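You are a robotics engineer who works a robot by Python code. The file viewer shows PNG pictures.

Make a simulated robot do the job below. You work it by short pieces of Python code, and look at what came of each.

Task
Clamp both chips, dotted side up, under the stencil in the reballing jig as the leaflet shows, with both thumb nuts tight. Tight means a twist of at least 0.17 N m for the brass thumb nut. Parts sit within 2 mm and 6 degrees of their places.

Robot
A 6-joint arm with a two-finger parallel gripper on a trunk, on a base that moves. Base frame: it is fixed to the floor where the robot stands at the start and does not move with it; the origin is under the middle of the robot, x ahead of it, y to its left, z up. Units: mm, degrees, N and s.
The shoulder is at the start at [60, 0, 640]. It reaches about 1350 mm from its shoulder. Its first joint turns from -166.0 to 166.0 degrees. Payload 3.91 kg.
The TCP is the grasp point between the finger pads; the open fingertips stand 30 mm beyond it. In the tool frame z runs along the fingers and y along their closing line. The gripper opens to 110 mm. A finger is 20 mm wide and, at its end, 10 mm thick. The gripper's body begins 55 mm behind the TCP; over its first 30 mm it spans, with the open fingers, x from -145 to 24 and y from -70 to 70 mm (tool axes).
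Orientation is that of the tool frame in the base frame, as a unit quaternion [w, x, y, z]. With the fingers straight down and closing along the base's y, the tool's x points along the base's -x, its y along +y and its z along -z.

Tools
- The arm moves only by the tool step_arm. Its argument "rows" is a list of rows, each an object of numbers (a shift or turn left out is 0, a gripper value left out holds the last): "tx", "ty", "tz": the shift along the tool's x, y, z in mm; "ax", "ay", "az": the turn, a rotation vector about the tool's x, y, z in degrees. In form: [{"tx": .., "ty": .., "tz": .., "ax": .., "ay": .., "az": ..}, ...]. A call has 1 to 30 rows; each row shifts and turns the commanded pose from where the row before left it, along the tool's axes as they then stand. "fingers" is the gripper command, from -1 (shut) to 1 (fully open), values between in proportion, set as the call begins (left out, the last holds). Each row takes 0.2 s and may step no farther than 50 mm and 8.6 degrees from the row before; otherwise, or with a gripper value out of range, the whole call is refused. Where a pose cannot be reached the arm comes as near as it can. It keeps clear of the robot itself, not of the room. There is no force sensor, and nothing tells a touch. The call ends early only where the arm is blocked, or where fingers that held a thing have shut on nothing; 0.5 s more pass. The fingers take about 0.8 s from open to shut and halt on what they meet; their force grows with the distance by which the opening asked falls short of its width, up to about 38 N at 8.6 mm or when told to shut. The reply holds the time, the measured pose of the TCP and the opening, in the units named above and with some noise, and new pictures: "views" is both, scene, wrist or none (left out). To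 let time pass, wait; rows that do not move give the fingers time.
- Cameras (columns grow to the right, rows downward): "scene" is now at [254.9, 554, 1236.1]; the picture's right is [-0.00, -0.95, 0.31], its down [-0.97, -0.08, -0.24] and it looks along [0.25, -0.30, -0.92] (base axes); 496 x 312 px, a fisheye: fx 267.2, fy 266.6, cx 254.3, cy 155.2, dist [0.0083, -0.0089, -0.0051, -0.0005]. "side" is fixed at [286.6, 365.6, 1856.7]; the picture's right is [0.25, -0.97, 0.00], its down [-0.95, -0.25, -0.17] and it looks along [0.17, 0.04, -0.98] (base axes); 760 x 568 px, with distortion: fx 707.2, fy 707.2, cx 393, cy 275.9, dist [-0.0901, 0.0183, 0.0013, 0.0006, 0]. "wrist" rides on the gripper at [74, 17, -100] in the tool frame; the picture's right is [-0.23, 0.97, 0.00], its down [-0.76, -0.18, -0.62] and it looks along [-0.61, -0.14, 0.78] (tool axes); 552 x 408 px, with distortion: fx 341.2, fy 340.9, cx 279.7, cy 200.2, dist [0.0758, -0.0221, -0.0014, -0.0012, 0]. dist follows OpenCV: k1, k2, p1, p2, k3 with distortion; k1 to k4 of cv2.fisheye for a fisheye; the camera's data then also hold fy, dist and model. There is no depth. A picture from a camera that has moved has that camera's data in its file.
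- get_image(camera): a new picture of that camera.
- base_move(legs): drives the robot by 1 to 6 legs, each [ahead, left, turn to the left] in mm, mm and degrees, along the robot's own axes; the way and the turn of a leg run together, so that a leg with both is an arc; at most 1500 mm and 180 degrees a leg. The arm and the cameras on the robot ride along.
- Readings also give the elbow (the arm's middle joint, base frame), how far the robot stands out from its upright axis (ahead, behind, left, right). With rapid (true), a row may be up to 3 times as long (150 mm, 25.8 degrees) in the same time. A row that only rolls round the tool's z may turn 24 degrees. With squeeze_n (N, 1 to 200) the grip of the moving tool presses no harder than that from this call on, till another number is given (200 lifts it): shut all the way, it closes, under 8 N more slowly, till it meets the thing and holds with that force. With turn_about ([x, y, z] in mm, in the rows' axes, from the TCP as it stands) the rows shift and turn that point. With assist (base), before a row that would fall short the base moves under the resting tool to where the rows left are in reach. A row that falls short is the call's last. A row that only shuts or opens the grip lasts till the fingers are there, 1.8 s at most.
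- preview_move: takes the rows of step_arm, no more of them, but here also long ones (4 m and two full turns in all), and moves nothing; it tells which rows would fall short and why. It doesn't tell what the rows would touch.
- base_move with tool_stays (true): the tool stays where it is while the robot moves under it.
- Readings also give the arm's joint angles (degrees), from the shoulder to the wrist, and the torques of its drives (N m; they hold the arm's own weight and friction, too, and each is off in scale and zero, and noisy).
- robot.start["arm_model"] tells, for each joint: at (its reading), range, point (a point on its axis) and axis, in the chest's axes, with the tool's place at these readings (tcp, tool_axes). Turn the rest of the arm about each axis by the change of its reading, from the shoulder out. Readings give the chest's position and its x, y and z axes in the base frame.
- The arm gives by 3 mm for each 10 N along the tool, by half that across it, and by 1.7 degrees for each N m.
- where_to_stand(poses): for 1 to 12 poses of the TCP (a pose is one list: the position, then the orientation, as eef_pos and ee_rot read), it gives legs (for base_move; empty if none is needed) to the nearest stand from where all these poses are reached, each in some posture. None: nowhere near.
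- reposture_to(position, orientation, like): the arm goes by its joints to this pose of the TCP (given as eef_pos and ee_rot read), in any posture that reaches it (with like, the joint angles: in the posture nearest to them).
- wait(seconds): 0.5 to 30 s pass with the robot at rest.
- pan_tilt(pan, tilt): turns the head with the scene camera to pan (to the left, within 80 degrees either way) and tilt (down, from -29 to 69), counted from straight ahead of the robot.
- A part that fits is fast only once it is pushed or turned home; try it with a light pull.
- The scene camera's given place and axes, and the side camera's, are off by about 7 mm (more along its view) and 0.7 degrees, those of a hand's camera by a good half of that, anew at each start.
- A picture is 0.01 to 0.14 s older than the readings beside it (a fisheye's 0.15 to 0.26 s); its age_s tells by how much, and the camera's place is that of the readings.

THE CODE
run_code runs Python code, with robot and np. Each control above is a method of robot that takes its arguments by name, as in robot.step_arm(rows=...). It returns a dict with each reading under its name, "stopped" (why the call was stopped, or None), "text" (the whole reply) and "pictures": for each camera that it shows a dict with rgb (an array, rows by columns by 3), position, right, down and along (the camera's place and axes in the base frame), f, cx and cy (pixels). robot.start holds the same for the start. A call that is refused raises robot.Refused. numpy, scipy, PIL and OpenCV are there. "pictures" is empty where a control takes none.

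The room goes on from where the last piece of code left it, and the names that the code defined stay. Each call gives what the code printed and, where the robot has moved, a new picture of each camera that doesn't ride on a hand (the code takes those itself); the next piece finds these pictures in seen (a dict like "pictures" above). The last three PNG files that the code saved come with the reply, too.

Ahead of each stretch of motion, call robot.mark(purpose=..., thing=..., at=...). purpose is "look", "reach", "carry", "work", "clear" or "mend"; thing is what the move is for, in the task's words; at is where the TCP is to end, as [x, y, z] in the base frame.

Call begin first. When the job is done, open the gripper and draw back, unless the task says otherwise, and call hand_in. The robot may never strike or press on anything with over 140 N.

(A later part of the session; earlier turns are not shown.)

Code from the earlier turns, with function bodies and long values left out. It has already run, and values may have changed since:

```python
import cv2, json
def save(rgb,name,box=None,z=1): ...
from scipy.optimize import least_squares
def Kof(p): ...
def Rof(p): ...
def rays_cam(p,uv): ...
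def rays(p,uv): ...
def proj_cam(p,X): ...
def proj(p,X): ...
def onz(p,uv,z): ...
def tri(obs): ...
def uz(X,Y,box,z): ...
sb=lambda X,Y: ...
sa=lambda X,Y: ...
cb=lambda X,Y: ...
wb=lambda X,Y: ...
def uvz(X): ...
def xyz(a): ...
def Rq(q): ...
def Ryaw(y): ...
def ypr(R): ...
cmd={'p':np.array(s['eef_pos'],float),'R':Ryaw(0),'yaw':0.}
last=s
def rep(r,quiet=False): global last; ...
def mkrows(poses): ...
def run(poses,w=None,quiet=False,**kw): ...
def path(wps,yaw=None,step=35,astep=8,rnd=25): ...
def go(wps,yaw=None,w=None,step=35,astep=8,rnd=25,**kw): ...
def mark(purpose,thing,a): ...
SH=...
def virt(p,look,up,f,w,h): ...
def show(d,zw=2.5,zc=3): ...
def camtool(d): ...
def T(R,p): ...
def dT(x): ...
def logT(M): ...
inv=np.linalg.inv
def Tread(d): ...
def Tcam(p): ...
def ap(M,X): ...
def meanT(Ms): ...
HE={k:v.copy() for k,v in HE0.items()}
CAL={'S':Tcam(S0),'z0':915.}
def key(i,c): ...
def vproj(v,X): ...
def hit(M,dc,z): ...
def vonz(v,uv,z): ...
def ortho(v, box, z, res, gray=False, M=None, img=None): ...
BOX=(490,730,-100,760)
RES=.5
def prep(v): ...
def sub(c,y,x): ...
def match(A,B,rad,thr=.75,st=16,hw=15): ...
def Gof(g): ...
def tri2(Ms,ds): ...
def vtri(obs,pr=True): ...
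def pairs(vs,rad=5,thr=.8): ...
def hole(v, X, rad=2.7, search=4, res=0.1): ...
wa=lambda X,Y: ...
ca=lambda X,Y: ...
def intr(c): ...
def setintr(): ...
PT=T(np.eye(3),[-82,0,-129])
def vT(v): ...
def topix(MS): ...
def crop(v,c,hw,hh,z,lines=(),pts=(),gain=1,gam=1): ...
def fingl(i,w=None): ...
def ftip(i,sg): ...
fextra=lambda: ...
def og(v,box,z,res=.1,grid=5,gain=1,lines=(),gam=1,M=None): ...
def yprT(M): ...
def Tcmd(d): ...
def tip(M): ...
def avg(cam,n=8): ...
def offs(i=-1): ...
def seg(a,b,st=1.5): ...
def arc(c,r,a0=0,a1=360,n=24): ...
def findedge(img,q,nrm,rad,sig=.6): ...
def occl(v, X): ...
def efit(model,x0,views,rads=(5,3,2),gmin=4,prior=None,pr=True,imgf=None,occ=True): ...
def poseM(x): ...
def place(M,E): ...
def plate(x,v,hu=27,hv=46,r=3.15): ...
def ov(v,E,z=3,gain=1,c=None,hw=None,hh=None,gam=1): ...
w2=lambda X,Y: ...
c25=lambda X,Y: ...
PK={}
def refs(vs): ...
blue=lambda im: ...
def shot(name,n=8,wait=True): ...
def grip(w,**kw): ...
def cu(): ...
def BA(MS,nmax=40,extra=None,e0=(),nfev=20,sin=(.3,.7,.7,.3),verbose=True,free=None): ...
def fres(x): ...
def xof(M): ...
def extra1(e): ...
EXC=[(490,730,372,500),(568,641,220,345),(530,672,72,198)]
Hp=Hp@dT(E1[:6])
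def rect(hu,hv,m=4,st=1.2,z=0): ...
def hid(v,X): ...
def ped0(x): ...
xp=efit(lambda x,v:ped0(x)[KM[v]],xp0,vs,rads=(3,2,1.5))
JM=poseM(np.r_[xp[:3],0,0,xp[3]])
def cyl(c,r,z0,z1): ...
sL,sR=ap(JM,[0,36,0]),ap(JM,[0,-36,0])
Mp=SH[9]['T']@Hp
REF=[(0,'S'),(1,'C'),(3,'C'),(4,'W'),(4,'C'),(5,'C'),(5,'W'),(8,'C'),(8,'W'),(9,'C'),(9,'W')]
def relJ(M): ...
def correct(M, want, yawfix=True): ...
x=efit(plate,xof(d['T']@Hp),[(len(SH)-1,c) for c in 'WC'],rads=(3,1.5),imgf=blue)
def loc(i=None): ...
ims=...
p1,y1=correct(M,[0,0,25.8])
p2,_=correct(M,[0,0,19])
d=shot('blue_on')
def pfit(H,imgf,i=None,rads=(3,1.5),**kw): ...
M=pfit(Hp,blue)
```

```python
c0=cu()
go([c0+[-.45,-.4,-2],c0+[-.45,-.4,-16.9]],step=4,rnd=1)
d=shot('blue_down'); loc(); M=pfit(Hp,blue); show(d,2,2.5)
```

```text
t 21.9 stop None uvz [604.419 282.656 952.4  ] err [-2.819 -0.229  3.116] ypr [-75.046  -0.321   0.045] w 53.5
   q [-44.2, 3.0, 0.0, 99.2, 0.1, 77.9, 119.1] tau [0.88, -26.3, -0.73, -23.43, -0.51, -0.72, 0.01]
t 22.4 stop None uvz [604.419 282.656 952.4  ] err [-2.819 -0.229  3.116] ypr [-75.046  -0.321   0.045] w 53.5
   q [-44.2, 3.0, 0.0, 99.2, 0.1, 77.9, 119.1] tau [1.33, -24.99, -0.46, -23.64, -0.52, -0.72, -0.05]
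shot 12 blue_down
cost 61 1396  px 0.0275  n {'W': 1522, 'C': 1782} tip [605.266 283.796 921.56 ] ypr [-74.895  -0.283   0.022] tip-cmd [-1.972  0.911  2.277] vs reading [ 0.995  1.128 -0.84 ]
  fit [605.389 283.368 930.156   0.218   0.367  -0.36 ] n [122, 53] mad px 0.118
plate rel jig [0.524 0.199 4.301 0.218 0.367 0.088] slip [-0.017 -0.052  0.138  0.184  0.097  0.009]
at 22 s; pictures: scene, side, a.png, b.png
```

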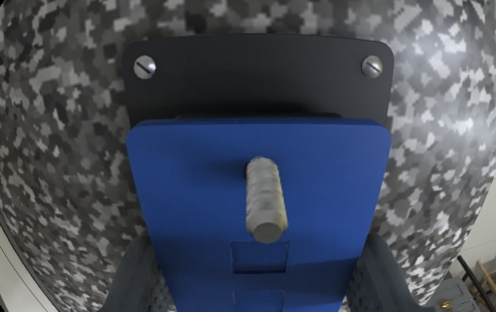

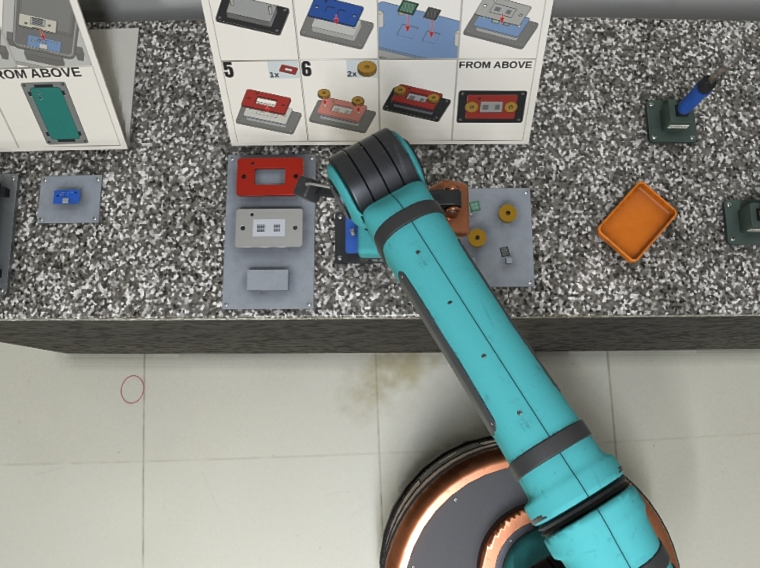

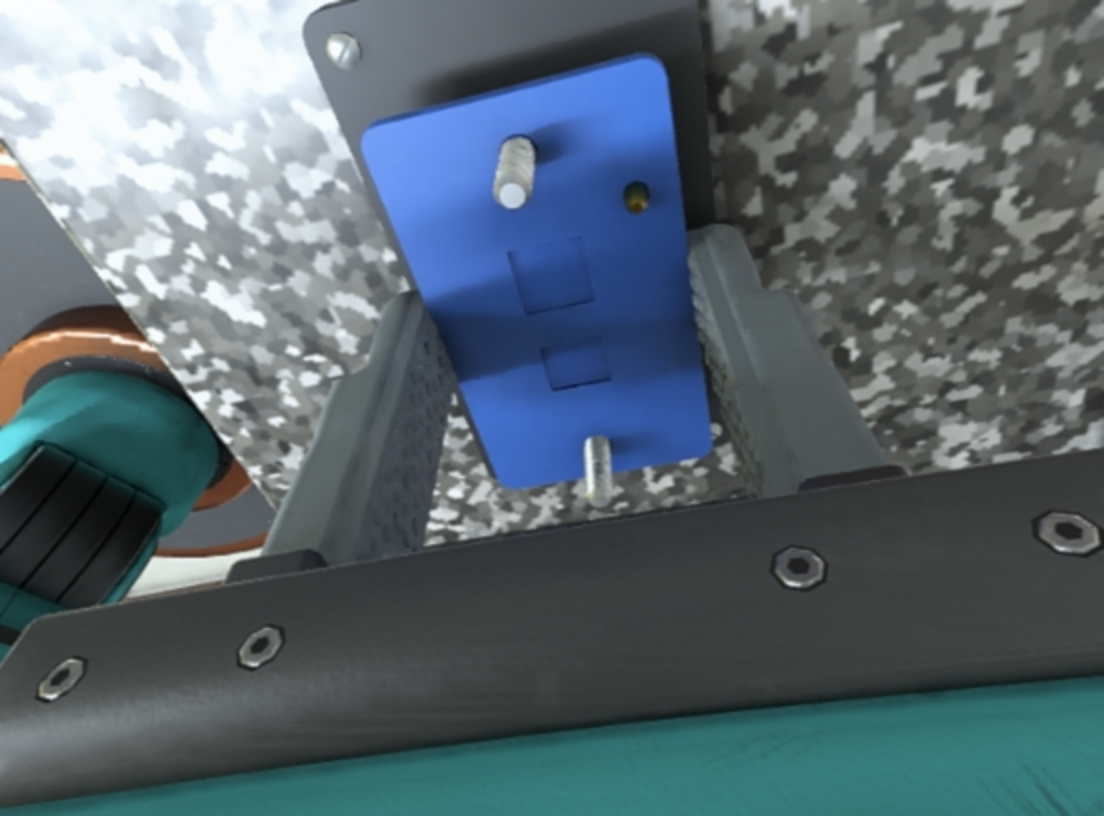

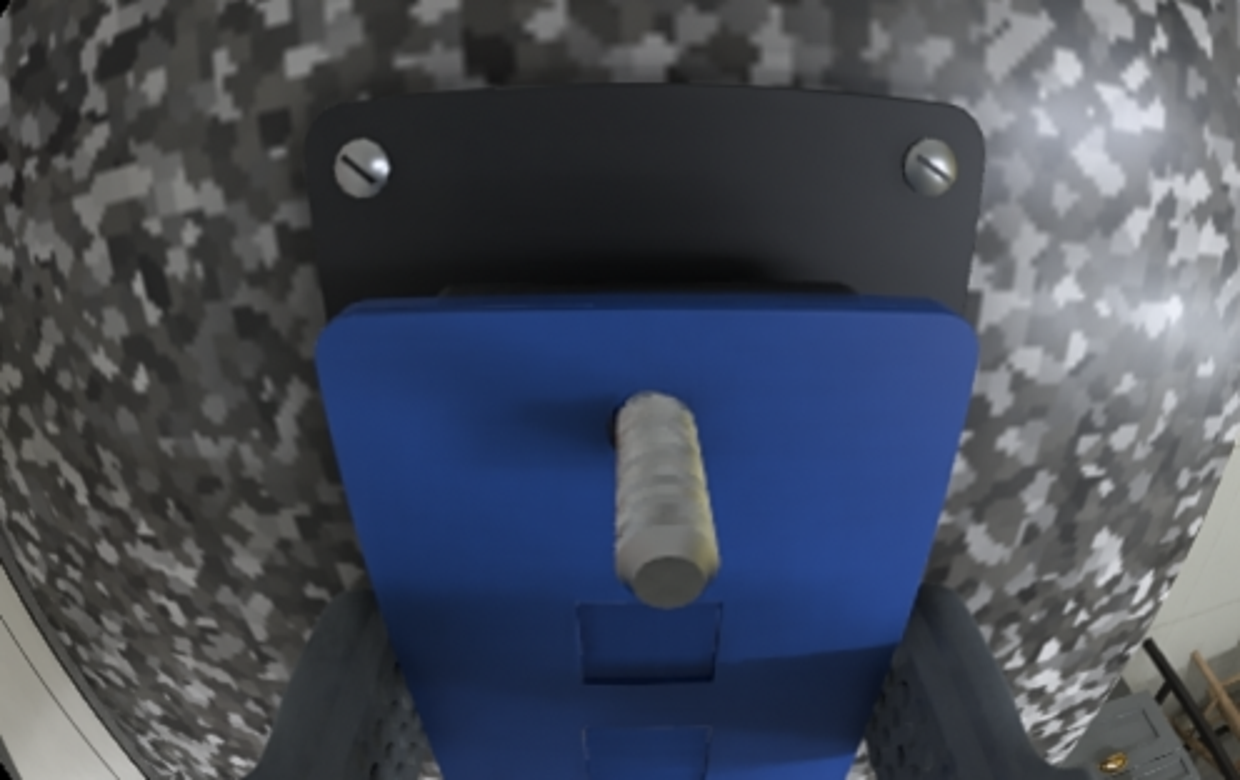

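```python
c0=cu()
go([c0+[-.3,-.1,-2.0]],step=1)
d=shot('blue_down2'); loc(); M=pfit(Hp,blue)
```

```text
t 23.3 stop None uvz [604.323 282.683 952.3  ] err [-2.615 -0.103  5.016] ypr [-74.977   0.069  -0.091] w 53.5
   q [-44.3, 2.9, 0.0, 99.4, 0.0, 77.5, 119.2] tau [1.38, -23.08, -0.87, -20.27, -0.35, -0.01, -0.16]
t 23.8 stop None uvz [604.323 282.683 952.3  ] err [-2.615 -0.103  5.016] ypr [-74.977   0.069  -0.091] w 53.5
   q [-44.3, 2.9, 0.0, 99.4, 0.0, 77.5, 119.2] tau [0.55, -23.37, -0.82, -20.11, -0.46, -0.12, -0.04]
shot 13 blue_down2
cost 64 1400  px 0.03  n {'W': 1524, 'C': 1753} tip [605.276 283.764 921.419] ypr [-74.878   0.053   0.018] tip-cmd [-1.661  0.979  4.135] vs reading [ 0.926  1.072 -0.881]
  fit [605.356 283.327 930.037   0.239  -0.033  -0.347] n [121, 54] mad px 0.122
plate rel jig [ 0.491  0.157  4.182  0.239 -0.033  0.102] slip [-0.01  -0.062  0.159  0.207  0.033  0.006]
at 24 s; pictures: scene, side
```

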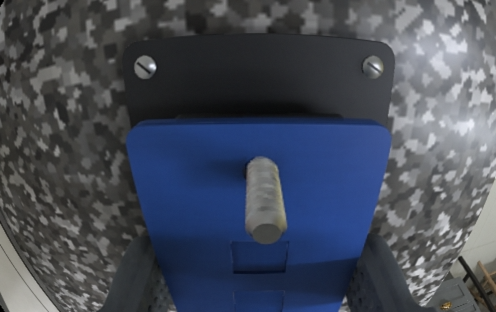

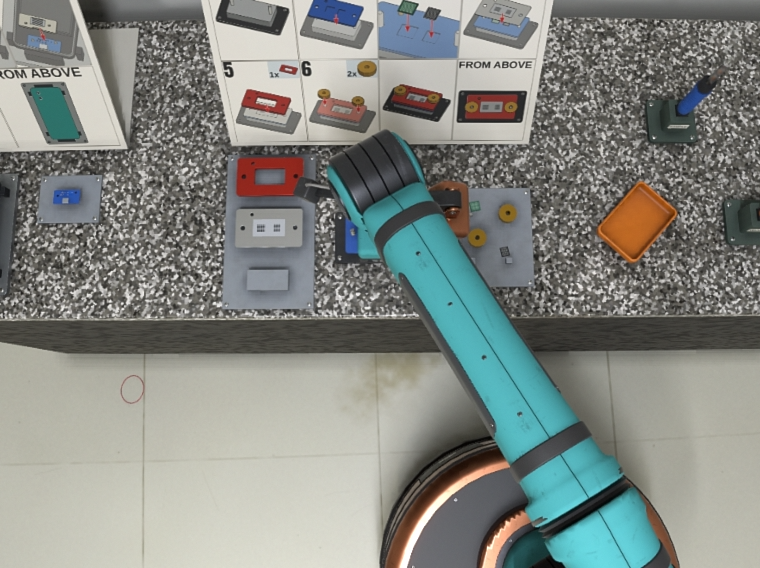

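```python
b=(555,665,90,180)
save(np.hstack([og(v,b,907.2,res=.125,grid=10,gain=1.3) for v in [(0,'S'),(1,'C')]]),'a.png')
for k,(a,b_,c_) in {'cube1':(sa(913,545),ca(371,227),cb(1172,362)),'cube2':(sa(1133,541),ca(400,120),cb(1277,360)),'screw':(sa(903,266),ca(211,223),cb(1104,214)),'nut1':(sa(944,405),ca(295,201),cb(1167,279)),'nut2':(sa(1127,257),ca(245,105),cb(1221,207)),'green':(sa(929,217),ca(189,215),cb(1102,191)),'black':(sa(1109,490),ca(366,136),cb(1245,338))}.items():
    print(k,*vtri([((0,'S'),a),((1,'C'),b_),((0,'C'),c_)]))
save(SH[1]['C']['rgb'],'b.png',(35,15,165,110),11)
```

```text
cube1 [569.668 157.284 914.502] [[0.97, -0.7], [-0.13, 0.41], [0.55, 0.08]]
cube2 [568.686 109.133 916.455] [[-0.11, -0.06], [-0.13, 0.07], [0.21, 0.15]]
screw [635.198 156.592 911.143] [[1.13, -0.15], [-0.01, 0.35], [0.31, -0.15]]
nut1 [599.102 151.848 921.659] [[-0.38, 0.24], [-0.16, -0.06], [0.07, 0.22]]
nut2 [633.557 108.082 921.323] [[0.04, 0.12], [-0.09, 0.04], [0.1, 0.09]]
green [647.329 151.56  909.002] [[-0.07, -0.05], [0.04, -0.03], [-0.04, -0.03]]
black [582.44  112.424 909.009] [[0.16, -0.23], [-0.07, 0.13], [0.21, 0.05]]
at 24 s; pictures: a.png, b.png
```

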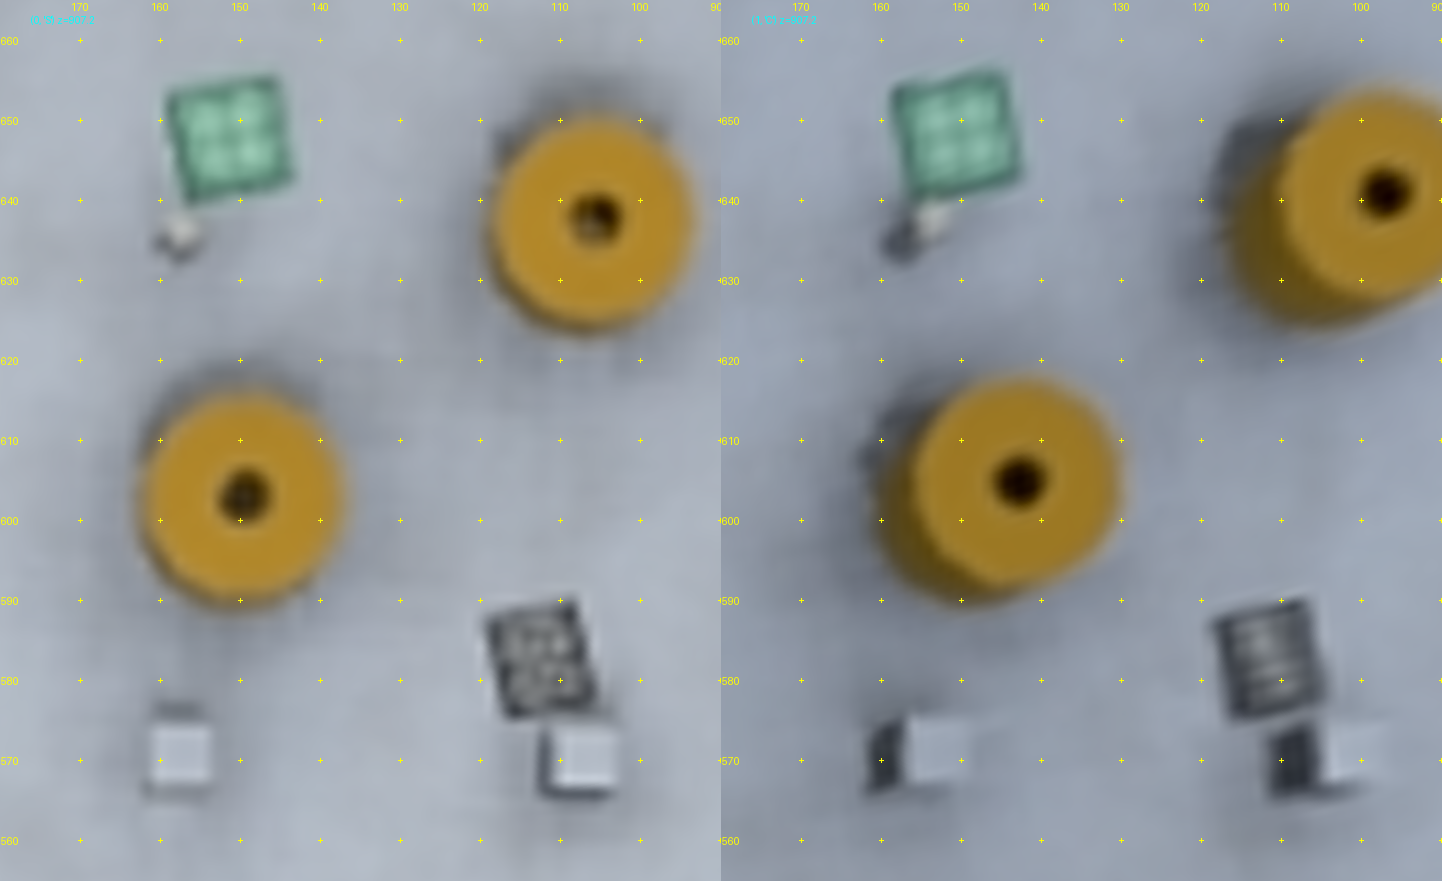

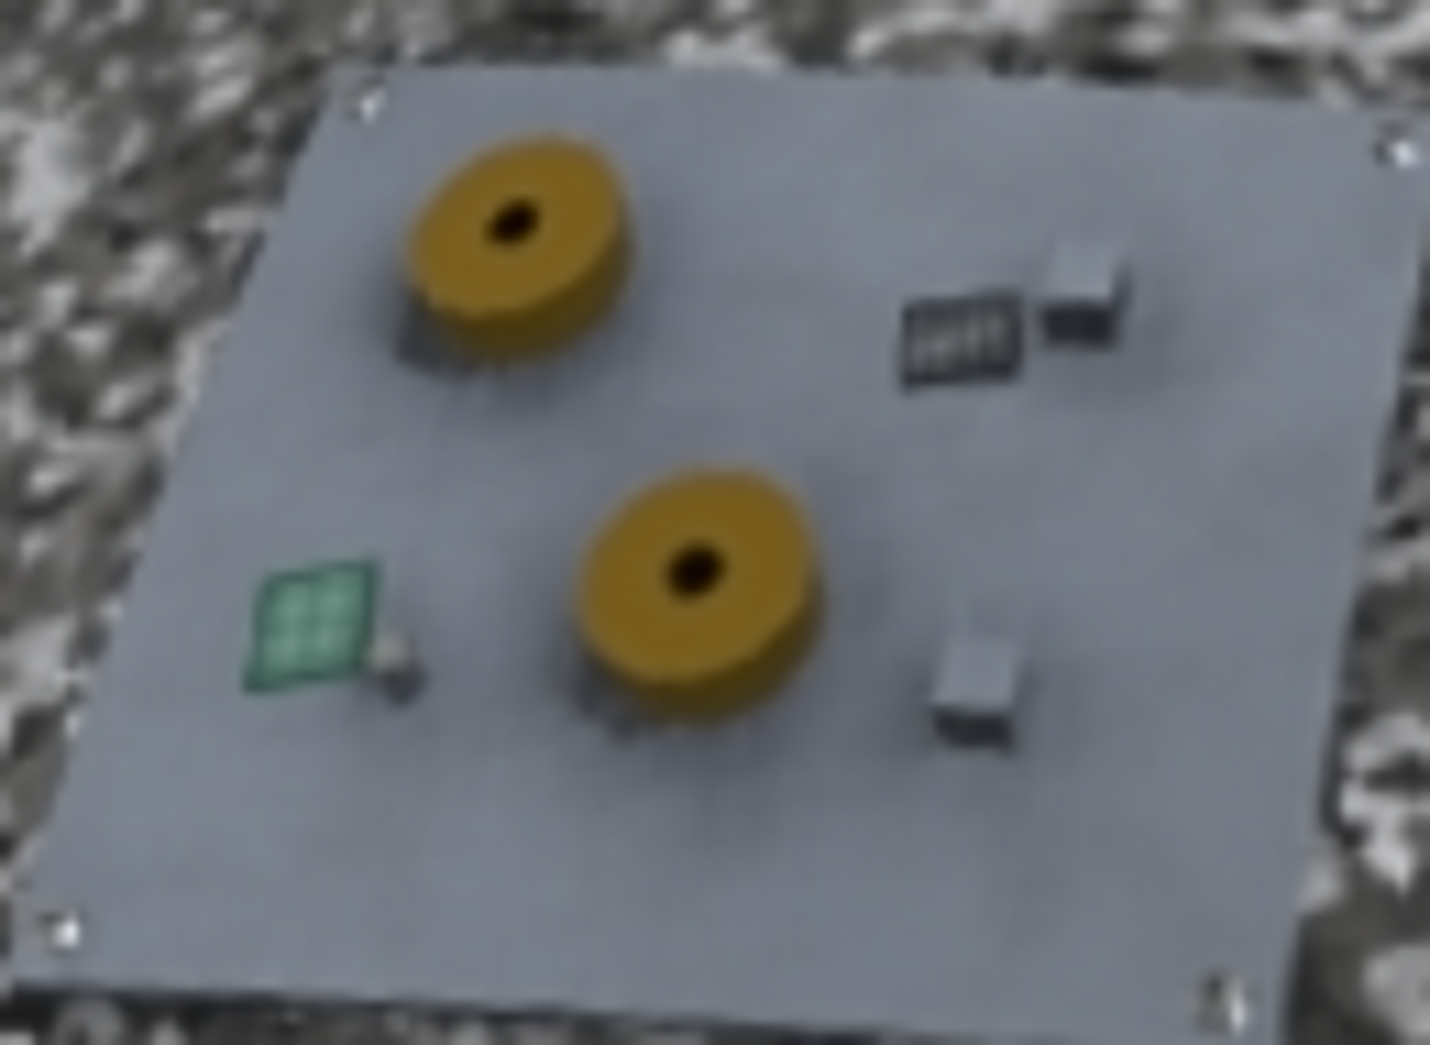

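```python
print('leaflet base',vonz((0,'S'),[uz(1058,287,(0,0),2),uz(463,291,(0,0),2)],906))
for zz in (975,1000,1030): print('head outer',ap(inv(SH[7]['T']),vonz((0,'S'),[(343,236),(343,287)],zz)))
c0=cu(); mark('clear','blue plate',c0+[0,0,45])
run([(xyz(c0+[0,0,2.5]),cmd['R']),(xyz(c0+[0,0,3]),cmd['R'])],w=64)
go([c0+[0,0,42]],step=20,quiet=True)
o=np.array([-2.4,.6,1.]); mark('reach','green chip',[650,152,985])
go([np.array([620,240,1020]),np.array([650,152,1015])-o,np.array([650,152,985])-o],yaw=25,w=22,step=25,rnd=25)
d=shot('green_hover'); loc(); show(d,2.5,3)
```

```text
leaflet base [[739.758  70.006 906.   ]
 [742.685 493.006 906.   ]]
head outer [[-106.462   43.614  -34.244]
 [-107.147  -22.437  -33.982]]
head outer [[-108.114   37.319  -59.223]
 [-108.78   -26.851  -58.969]]
head outer [[-110.097   29.765  -89.199]
 [-110.739  -32.149  -88.954]]
t 24.5 stop None uvz [605.013 282.18  951.1  ] err [-1.924 -0.605  0.816] ypr [-74.977   0.      0.   ] w 64.5
   q [-44.2, 2.8, 0.0, 99.4, -0.1, 77.6, 119.2] tau [-0.96, -30.03, -0.87, -24.26, 0.01, 0.19, 0.0]
t 29.1 stop None uvz [647.827 151.797 986.8  ] err [-4.573  0.397  2.8  ] ypr [24.958 -0.229  0.012] w 21.5
   q [-31.4, 1.7, 0.0, 97.2, 0.1, 81.2, 6.3] tau [-1.11, -27.79, -0.83, -25.26, 0.02, -0.07, -0.04]
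t 29.6 stop None uvz [647.934 152.182 986.5  ] err [-4.466  0.782  2.5  ] ypr [24.958 -0.229  0.012] w 21.5
   q [-31.4, 1.7, 0.0, 97.2, 0.1, 81.2, 6.4] tau [-0.99, -28.77, -0.9, -25.51, -0.02, 0.03, -0.01]
shot 14 green_hover
cost 57 654  px 0.037  n {'W': 1698, 'C': 19} tip [649.823 152.525 954.417] ypr [25.049  0.067 -0.049] tip-cmd [-2.577  1.125  0.417] vs reading [ 1.854  0.368 -2.083]
at 30 s; pictures: scene, side, a.png, b.png
```

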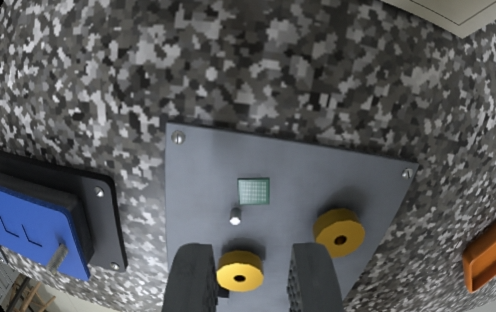

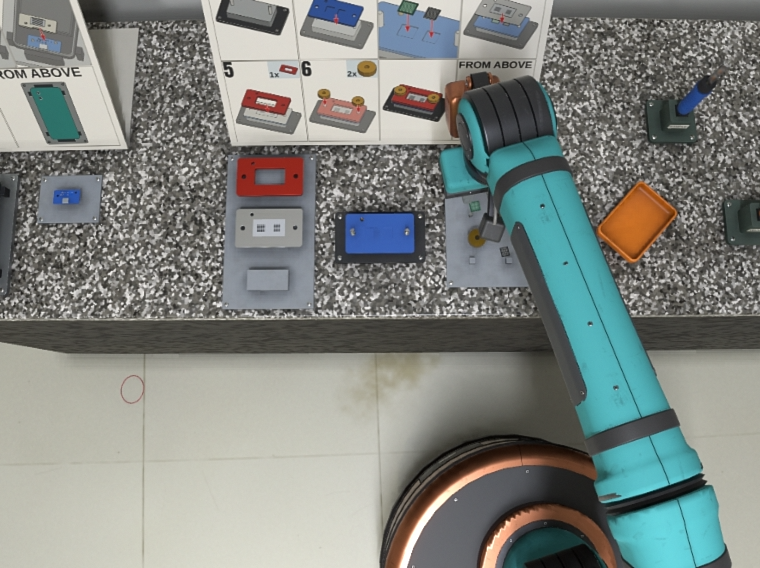

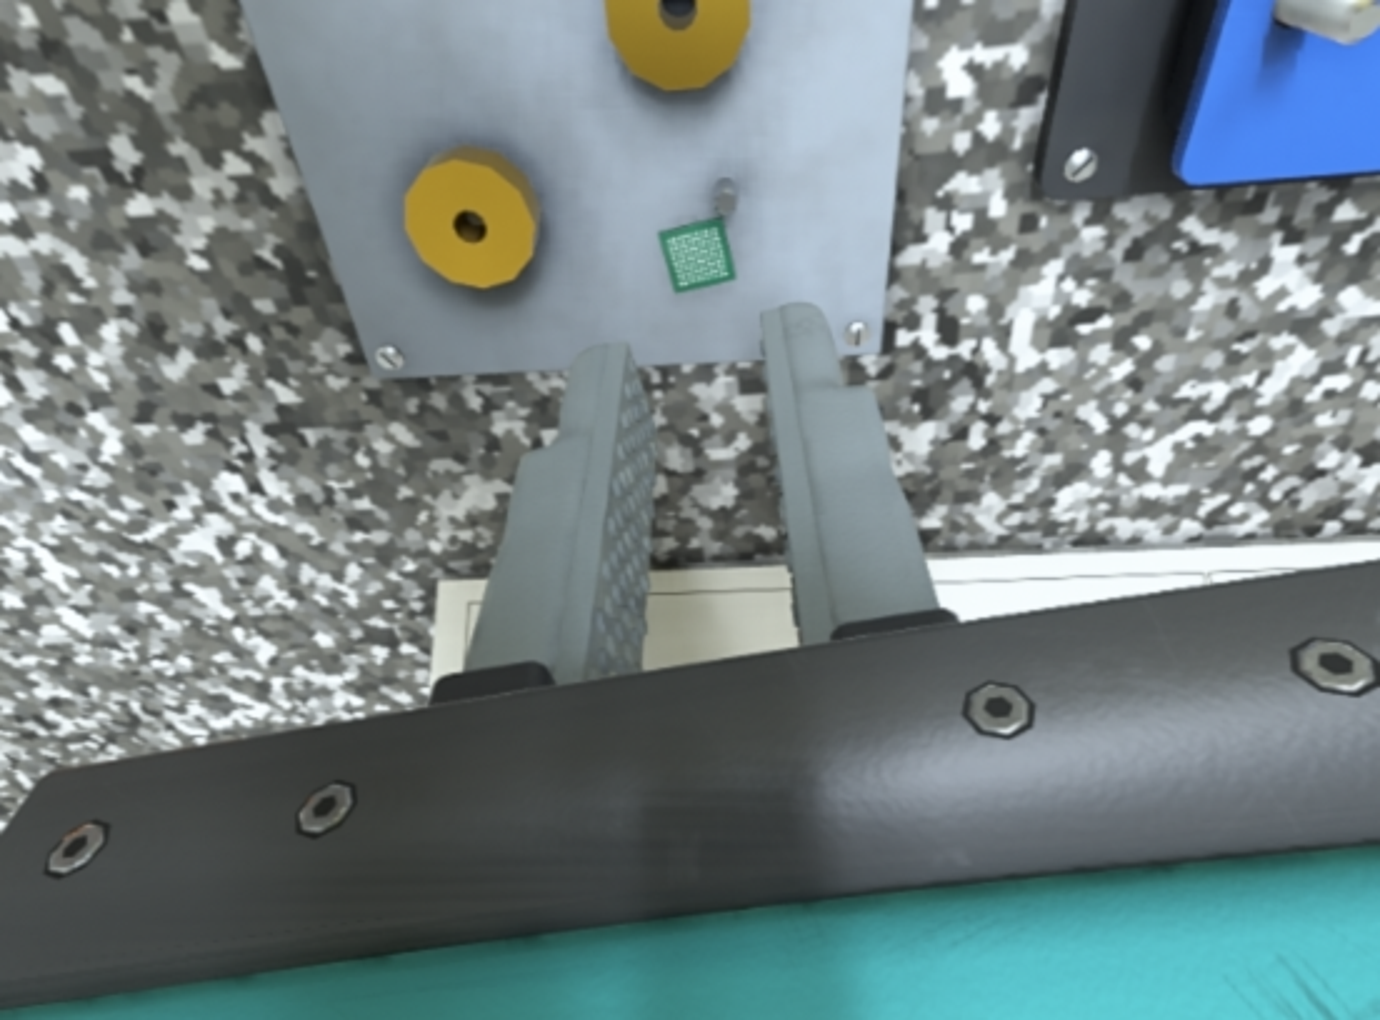

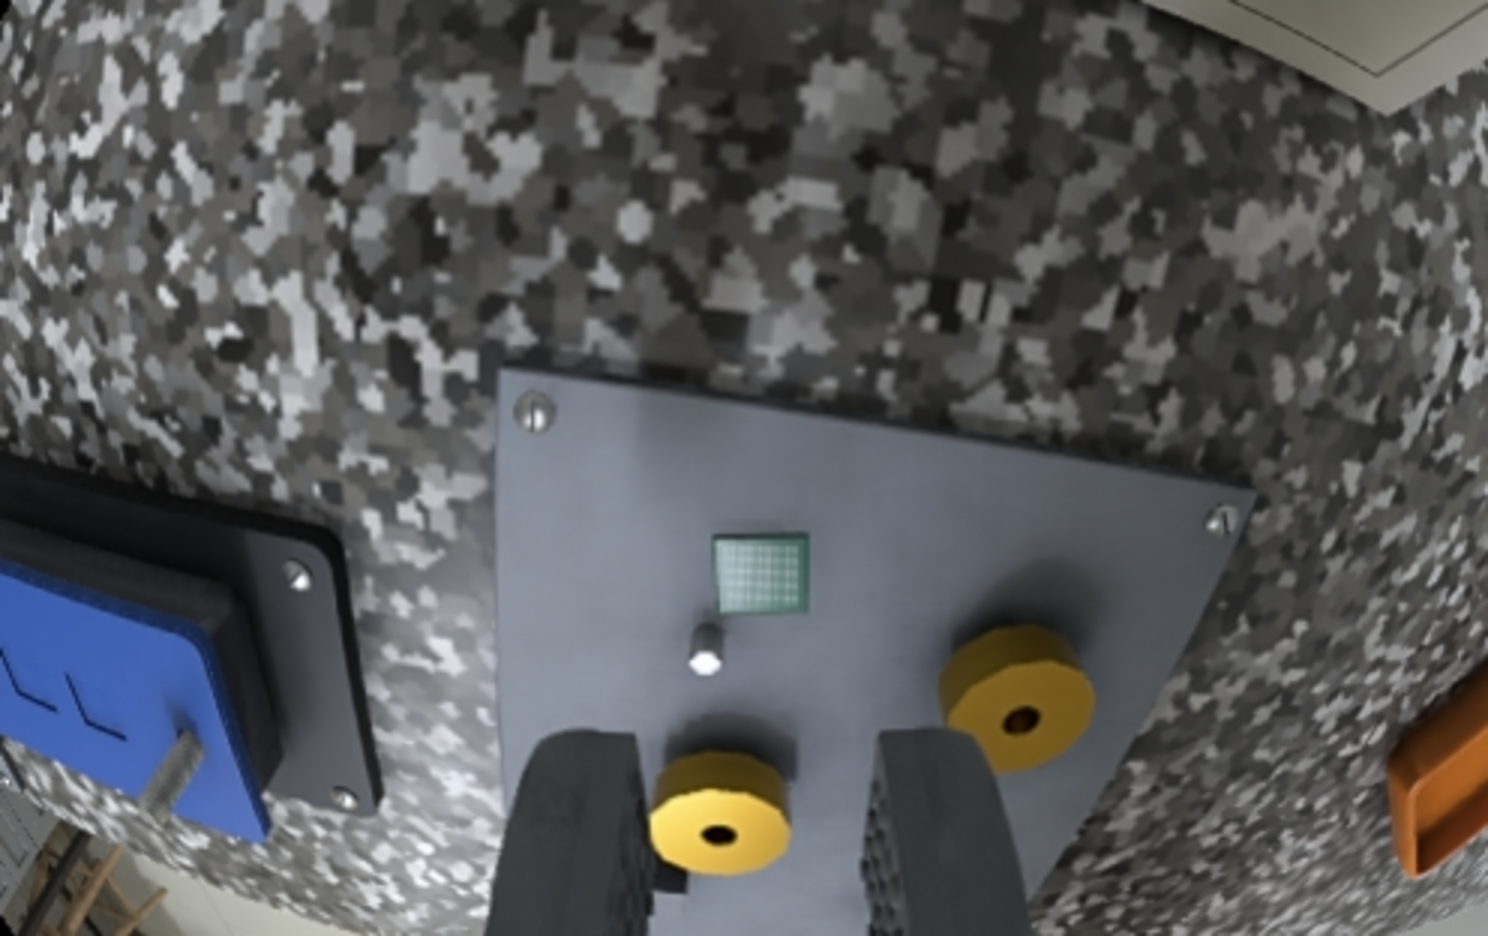

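```python
def prep(v):
    o,m=ortho(v,BOX,CAL['z0'],RES,True); h,w=SH[v[0]][v[1]]['rgb'].shape[:2]
    ok=(m[...,0]>2)&(m[...,0]<w-3)&(m[...,1]>2)&(m[...,1]<h-3)
    for e in EXC: ok[max(0,int((BOX[1]-e[1])/RES)):int((BOX[1]-e[0])/RES)+1,int((BOX[3]-e[3])/RES):int((BOX[3]-e[2])/RES)]=False
    ok[-30:]=False
    gy=np.gradient(m,axis=0);gx=np.gradient(m,axis=1)
    a=(gx**2).sum(-1);b=(gx*gy).sum(-1);c=(gy**2).sum(-1)
    ps=RES/np.sqrt(np.maximum((a+c)/2-np.sqrt((a-c)**2/4+b*b),1e-6))
    lg=np.log(np.maximum(o,0)+25); hp=cv2.GaussianBlur(lg,(0,0),1.0)-cv2.GaussianBlur(lg,(0,0),6)
    ok&=(ps<2.6)&(cv2.blur(np.abs(lg-cv2.GaussianBlur(lg,(0,0),3)),(13,13))>0.01)
    return dict(hp=hp,ok=cv2.erode(ok.astype(np.uint8),np.ones((33,33),np.uint8),borderValue=0)>0,ps=np.maximum(ps,.35),v=v)
PK.clear()
B=prep((14,'C')); print(B['ok'].sum())
for A in refs(REF):
    m=match(A,B,14,.7,st=10)
    if m: print(m['a'],len(m['s']),m['sh'])
print(last['head pan, tilt']); camtool(SH[14])
d_=rays_cam(SH[0]['S'],[uz(403,0,(0,0),2),uz(463,291,(0,0),2)])@CAL['S'][:3,:3].T; print('leaflet left edge',CAL['S'][:3,3]+d_*((493.5-CAL['S'][1,3])/d_[:,1])[:,None])
save(np.vstack([np.hstack([crop((i,'C'),vproj((i,'C'),ftip(i,sg))[0],45,42,8,fingl(i),gain=1.8) for sg in(1,-1)]) for i in (14,)]),'b.png')
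save(np.hstack([og(v,(610,730,100,220),904,res=.2,grid=10,gain=1.3) for v in [(14,'W'),(14,'C')]]),'a.png')
```

```text
104156
(0, 'S') 1008 [ 2.093 -1.238]
(1, 'C') 632 [ 2.068 -1.272]
(4, 'W') 145 [ 2.054 -1.096]
(8, 'C') 77 [ 2.062 -1.108]
(8, 'W') 186 [ 2.126 -1.204]
(9, 'C') 261 [ 2.058 -1.179]
(9, 'W') 286 [ 2.1   -1.191]
[-0.1, 26.1]
green_hover C [-65.216  -0.379 -29.255] [-0.001 -1.    -0.001  0.898 -0.001 -0.439  0.439 -0.001  0.898]
green_hover W [ 72.236  17.532 -99.103] [-0.228  0.974 -0.001 -0.761 -0.179 -0.624 -0.608 -0.141  0.782]
leaflet left edge [[ 857.875  493.5   1092.565]
 [ 743.511  493.5    903.892]]
at 30 s; pictures: b.png, a.png
```

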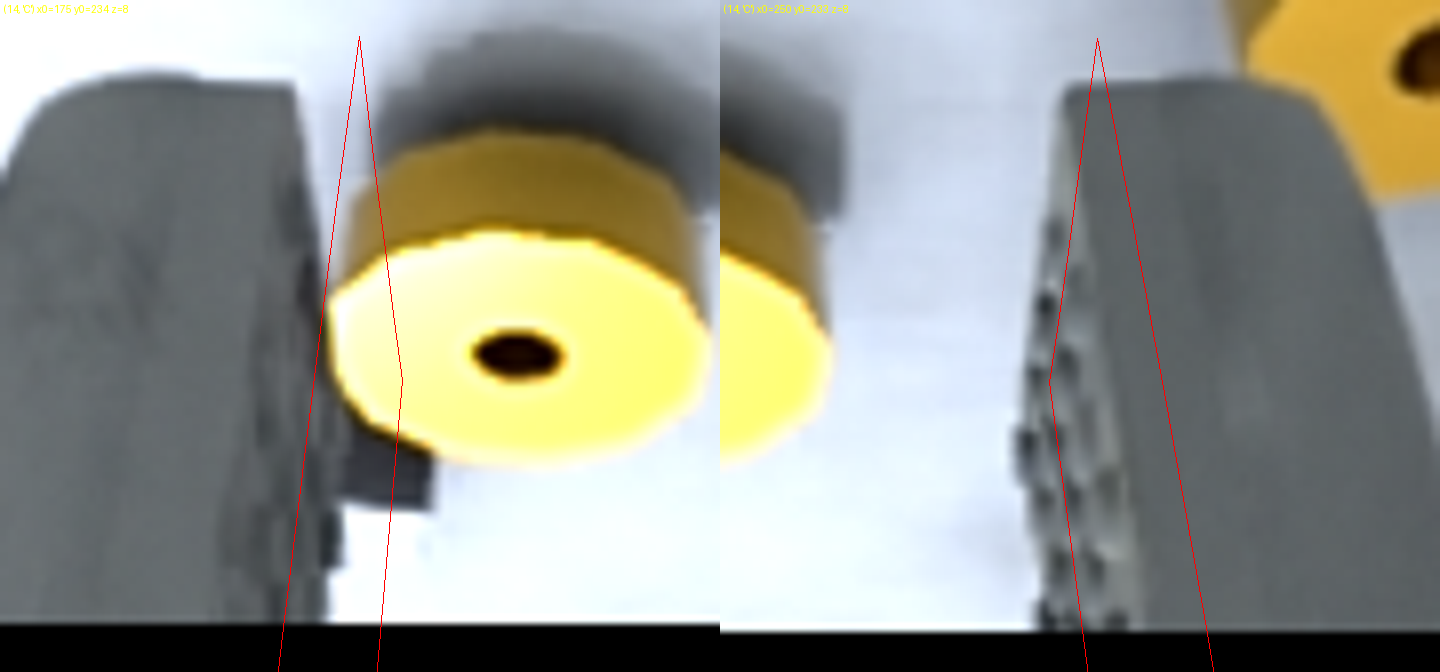

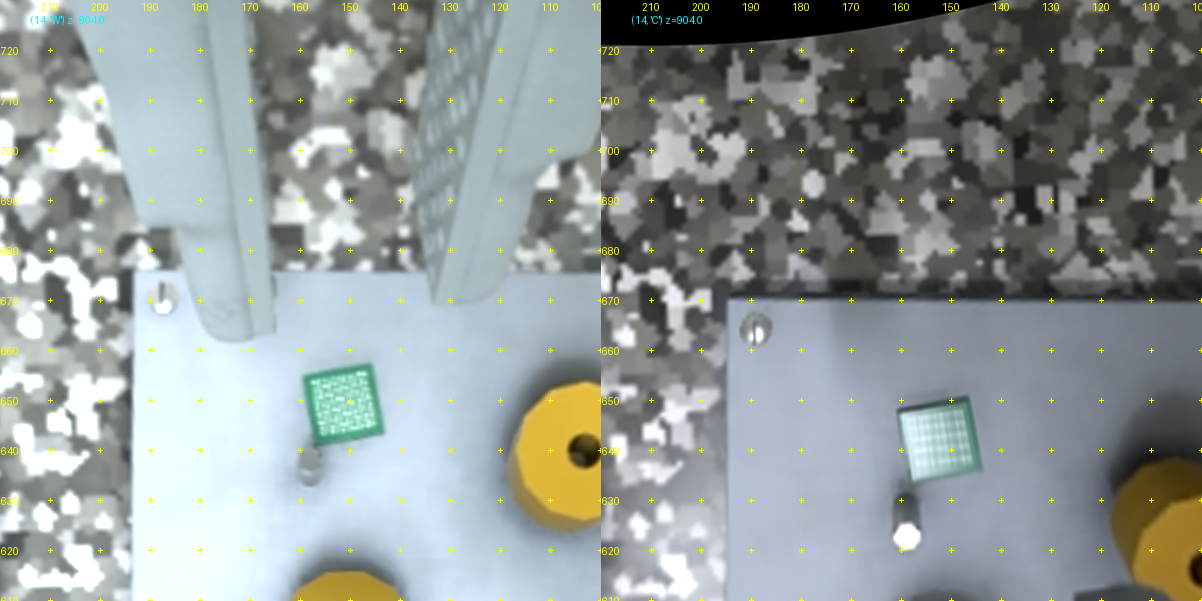

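```python
def loc(i=None,pr=True):
    i=len(SH)-1 if i is None else i; d=SH[i]
    Tr=Gof(CAL['g'])@Tread(d)
    if 'ms' not in d: d['play']=SH[i-1]['play'].copy()*np.array([0,0,0,1,1,0])
    for rad in (14,4):
        ms=[m for c in 'WC' for B in [prep((i,c))] for m in (match(A,B,rad,.8,st=12) for A in refs([v for v in REF if v[0]!=i])) if m]
        ob={}
        for c in 'WC':
            mm=[m for m in ms if m['b'][1]==c]
            if mm: ob[c]=(np.vstack([hit(vT(m['a']),m['da'],CAL['z0']) for m in mm]),np.vstack([m['db'] for m in mm]),np.concatenate([m['s'] for m in mm]))
        def f(x):
            x=x-1; d['T']=Tr@dT(x[:6]); d['play']=np.r_[0,0,0,x[6:8],0]
            r=np.concatenate([((hit(vT((i,c)),db,CAL['z0'])-X)[:,:2]/s_[:,None]/.15).ravel() for c,(X,db,s_) in ob.items()])
            return np.r_[r/(1+(r/2)**2)**.35,x/np.array([2,2,2,.3,.3,.3,.8,.8])]
        so=least_squares(f,np.r_[logT(inv(Tr)@d['T']),d['play'][3:5]]+1); f(so.x)
    d['ms']=topix(ms)
    if pr: print('loc px %.3f'%(np.median(np.abs(so.fun))*.15*1.48),{c:len(o[2]) for c,o in ob.items()},'tip',tip(d['T']),'ypr',yprT(d['T']),'tip-cmd',offs(i),'vs reading',d['T'][:3,3]-Tread(d)[:3,3],'play',d['play'][3:5])
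loc(13); print(relJ(SH[13]['T']@Hp)); loc(14)
green=lambda im: im[...,1]-(im[...,0]+im[...,2])/2
def chipE(x,v,th=1.1,far=False):
    # x: u,v,ztop,yaw,hu,hv ; silhouette: top edges on the far sides, bottom edges on the near sides
    M=poseM(np.r_[x[:3],0,0,x[3]]); c=ap(inv(M),vT(v)[:3,3]); E=[]
    for s_ in(-1,1):
        z=-th if c[0]*s_>x[4] else 0; E.append(seg([s_*x[4],-x[5]+1,z],[s_*x[4],x[5]-1,z],-14))
        z=-th if c[1]*s_>x[5] else 0; E.append(seg([-x[4]+1,s_*x[5],z],[x[4]-1,s_*x[5],z],-14))
    return place(M,np.vstack(E))
vs=[(14,'W'),(14,'C')]
xg=efit(chipE,[647.3,151.6,909,10,7,7],vs,rads=(3,1.5,1))
save(np.hstack([ov(v,chipE(xg,v),z=14,c=xg[:3],hw=26,hh=32,gain=g) for v,g in zip(vs,(1,1.5))]),'a.png')
def trayE(x,v):
    M=poseM([x[0],x[1],x[2],0,0,-.45]); c=ap(inv(M),vT(v)[:3,3]); E=[]
    if v[1]=='W': E+=[seg([0,-5,0],[0,-112,0],-60)]
    E+=[seg([-3,0,0],[-75,0,0],-50),seg([-3,-x[3],0],[-75,-x[3],0],-50)]
    return place(M,np.vstack(E))
xt=efit(trayE,[673,193,908,118],vs+[(1,'C')],rads=(4,2,1.2))
print('post',vtri([((14,'W'),wa(724,203)),((14,'C'),ca(705,662))]))
print('nut2',vtri([((14,'W'),wa(469,227)),((14,'C'),ca(1021,719))]),'nut1',vtri([((14,'W'),wa(677,9)),((14,'C'),ca(719,834))]))
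save(np.vstack([np.hstack([crop((i,'C'),vproj((i,'C'),ftip(i,sg))[0],45,42,8,fingl(i),gain=1.8) for sg in(1,-1)]) for i in (14,)]),'b.png')
```

```text
loc px 0.029 {'W': 1177, 'C': 1428} tip [605.268 283.798 921.444] ypr [-74.883   0.064   0.029] tip-cmd [-1.67   1.012  4.16 ] vs reading [ 0.911  1.1   -0.856] play [ 0.003 -0.047]
[ 0.491  0.251  4.047  0.042 -0.078  0.091]
loc px 0.094 {'W': 1292, 'C': 1825} tip [650.43  151.823 955.413] ypr [25.143 -0.917  0.218] tip-cmd [-1.97   0.423  1.413] vs reading [ 2.977 -0.473 -1.091] play [ 0.352 -0.633]
  fit [647.407 151.274 909.098  10.561   7.019   6.817] n [54, 49] mad px 0.099
  fit [674.454 192.363 907.105 120.13 ] n [118, 90, 96] mad px 0.263
post (array([634.419, 157.863, 915.123]), [[1.41, -0.18], [0.59, 0.05]])
nut2 (array([633.954, 107.783, 920.912]), [[1.44, -0.66], [0.72, 0.07]]) nut1 (array([600.082, 151.016, 921.013]), [[1.08, -0.18], [0.58, 0.05]])
at 30 s; pictures: a.png, b.png
```

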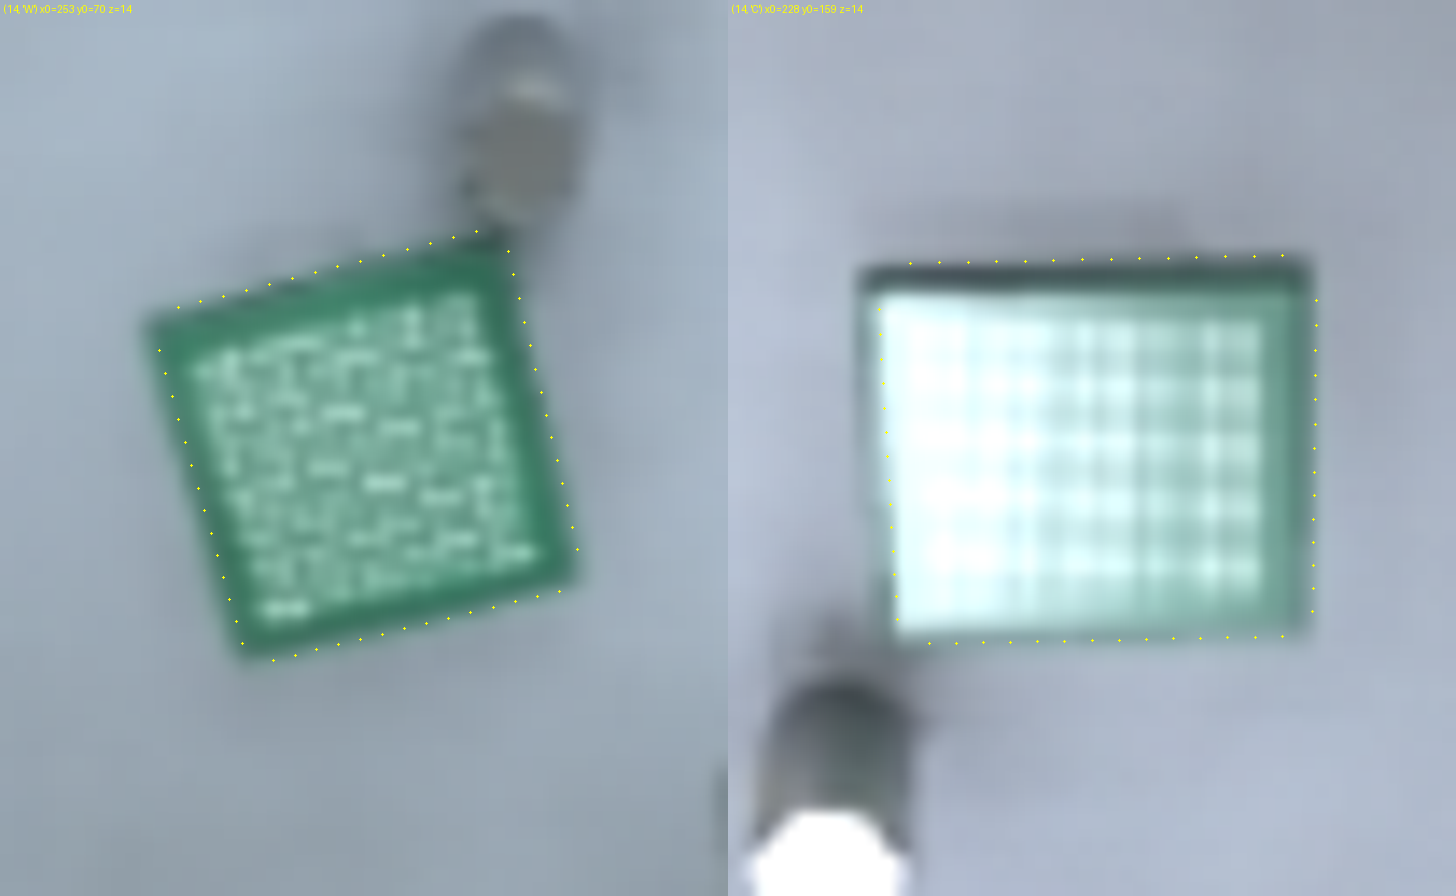

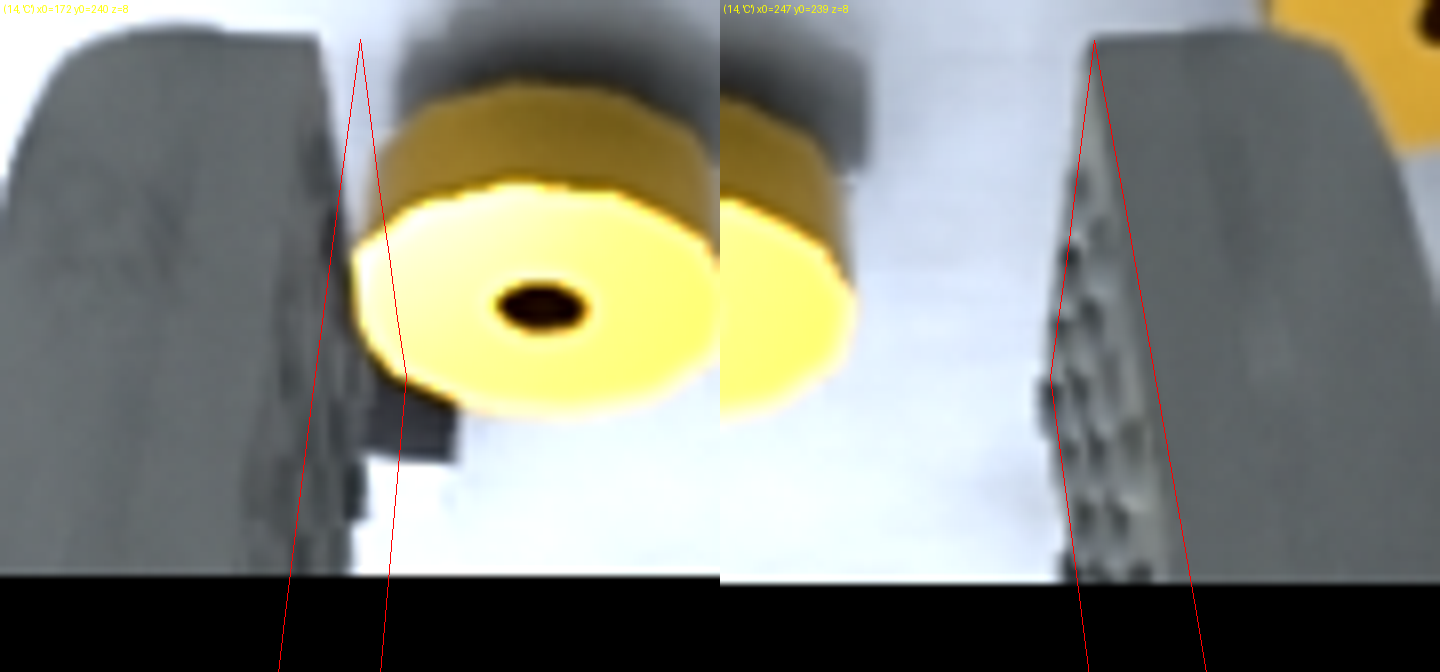

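```python
def freepose(i,c):
    mm=[m for m in SH[i]['ms'] if m['b'][1]==c]
    X,db,s_=(np.vstack([hit(vT(m['a']),m['da'],CAL['z0']) for m in mm]),np.vstack([m['db'] for m in mm]),np.concatenate([m['s'] for m in mm]))
    M0=vT((i,c))
    so=least_squares(lambda x:((hit(M0@dT(x-1),db,CAL['z0'])-X)[:,:2]/s_[:,None]).ravel(),np.ones(6),loss='cauchy',f_scale=.15)
    print(i,c,'px',np.median(np.abs(so.fun))*1.48,'frac>0.3',np.mean(np.abs(so.fun)>.3)); return M0@dT(so.x-1)
for i in (13,14):
    Mw,Mc=freepose(i,'W'),freepose(i,'C')
    Tw,Tc=Mw@inv(HE['W']),Mc@inv(HE['C'])
    print(' W-tool',tip(Tw),yprT(Tw),' C-tool',tip(Tc),yprT(Tc))
    print(' C in tool',(inv(Tw)@Mc)[:3,3]-HE['C'][:3,3],'play',logT(inv(PT)@inv(Tw)@Mc@inv(HE['C'])@PT))
save(np.vstack([np.hstack([crop((i,'W'),vproj((i,'W'),ftip(i,sg))[0],36,32,10,fingl(i),gain=1.2) for sg in(-1,1)]) for i in (5,14)]),'a.png')
save(np.hstack([crop((i,'W'),(470,275),80,25,4,gain=1.5) for i in (5,14)]),'b.png')
```

```text
13 W px 0.02531364458184085 frac>0.3 0.0008496176720475786
13 C px 0.02817669161322573 frac>0.3 0.0
 W-tool [605.318 283.822 921.456] [-74.903   0.006  -0.038]  C-tool [605.255 283.667 921.37 ] [-74.885   0.065  -0.008]
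 C in tool [-0.184 -0.098  0.118] play [-0.24  -0.199  0.13  -0.059  0.031 -0.018]
14 W px 0.034864990577018334 frac>0.3 0.0007739938080495357
14 C px 0.05012645137653124 frac>0.3 0.0016438356164383563
 W-tool [649.92  152.503 954.502] [25.051 -0.053 -0.034]  C-tool [652.293 150.985 954.544] [25.089 -0.207  0.041]
 C in tool [-2.219 -1.943  0.104] play [-2.473 -2.111  0.156 -0.1    0.139 -0.038]
at 30 s; pictures: a.png, b.png
```

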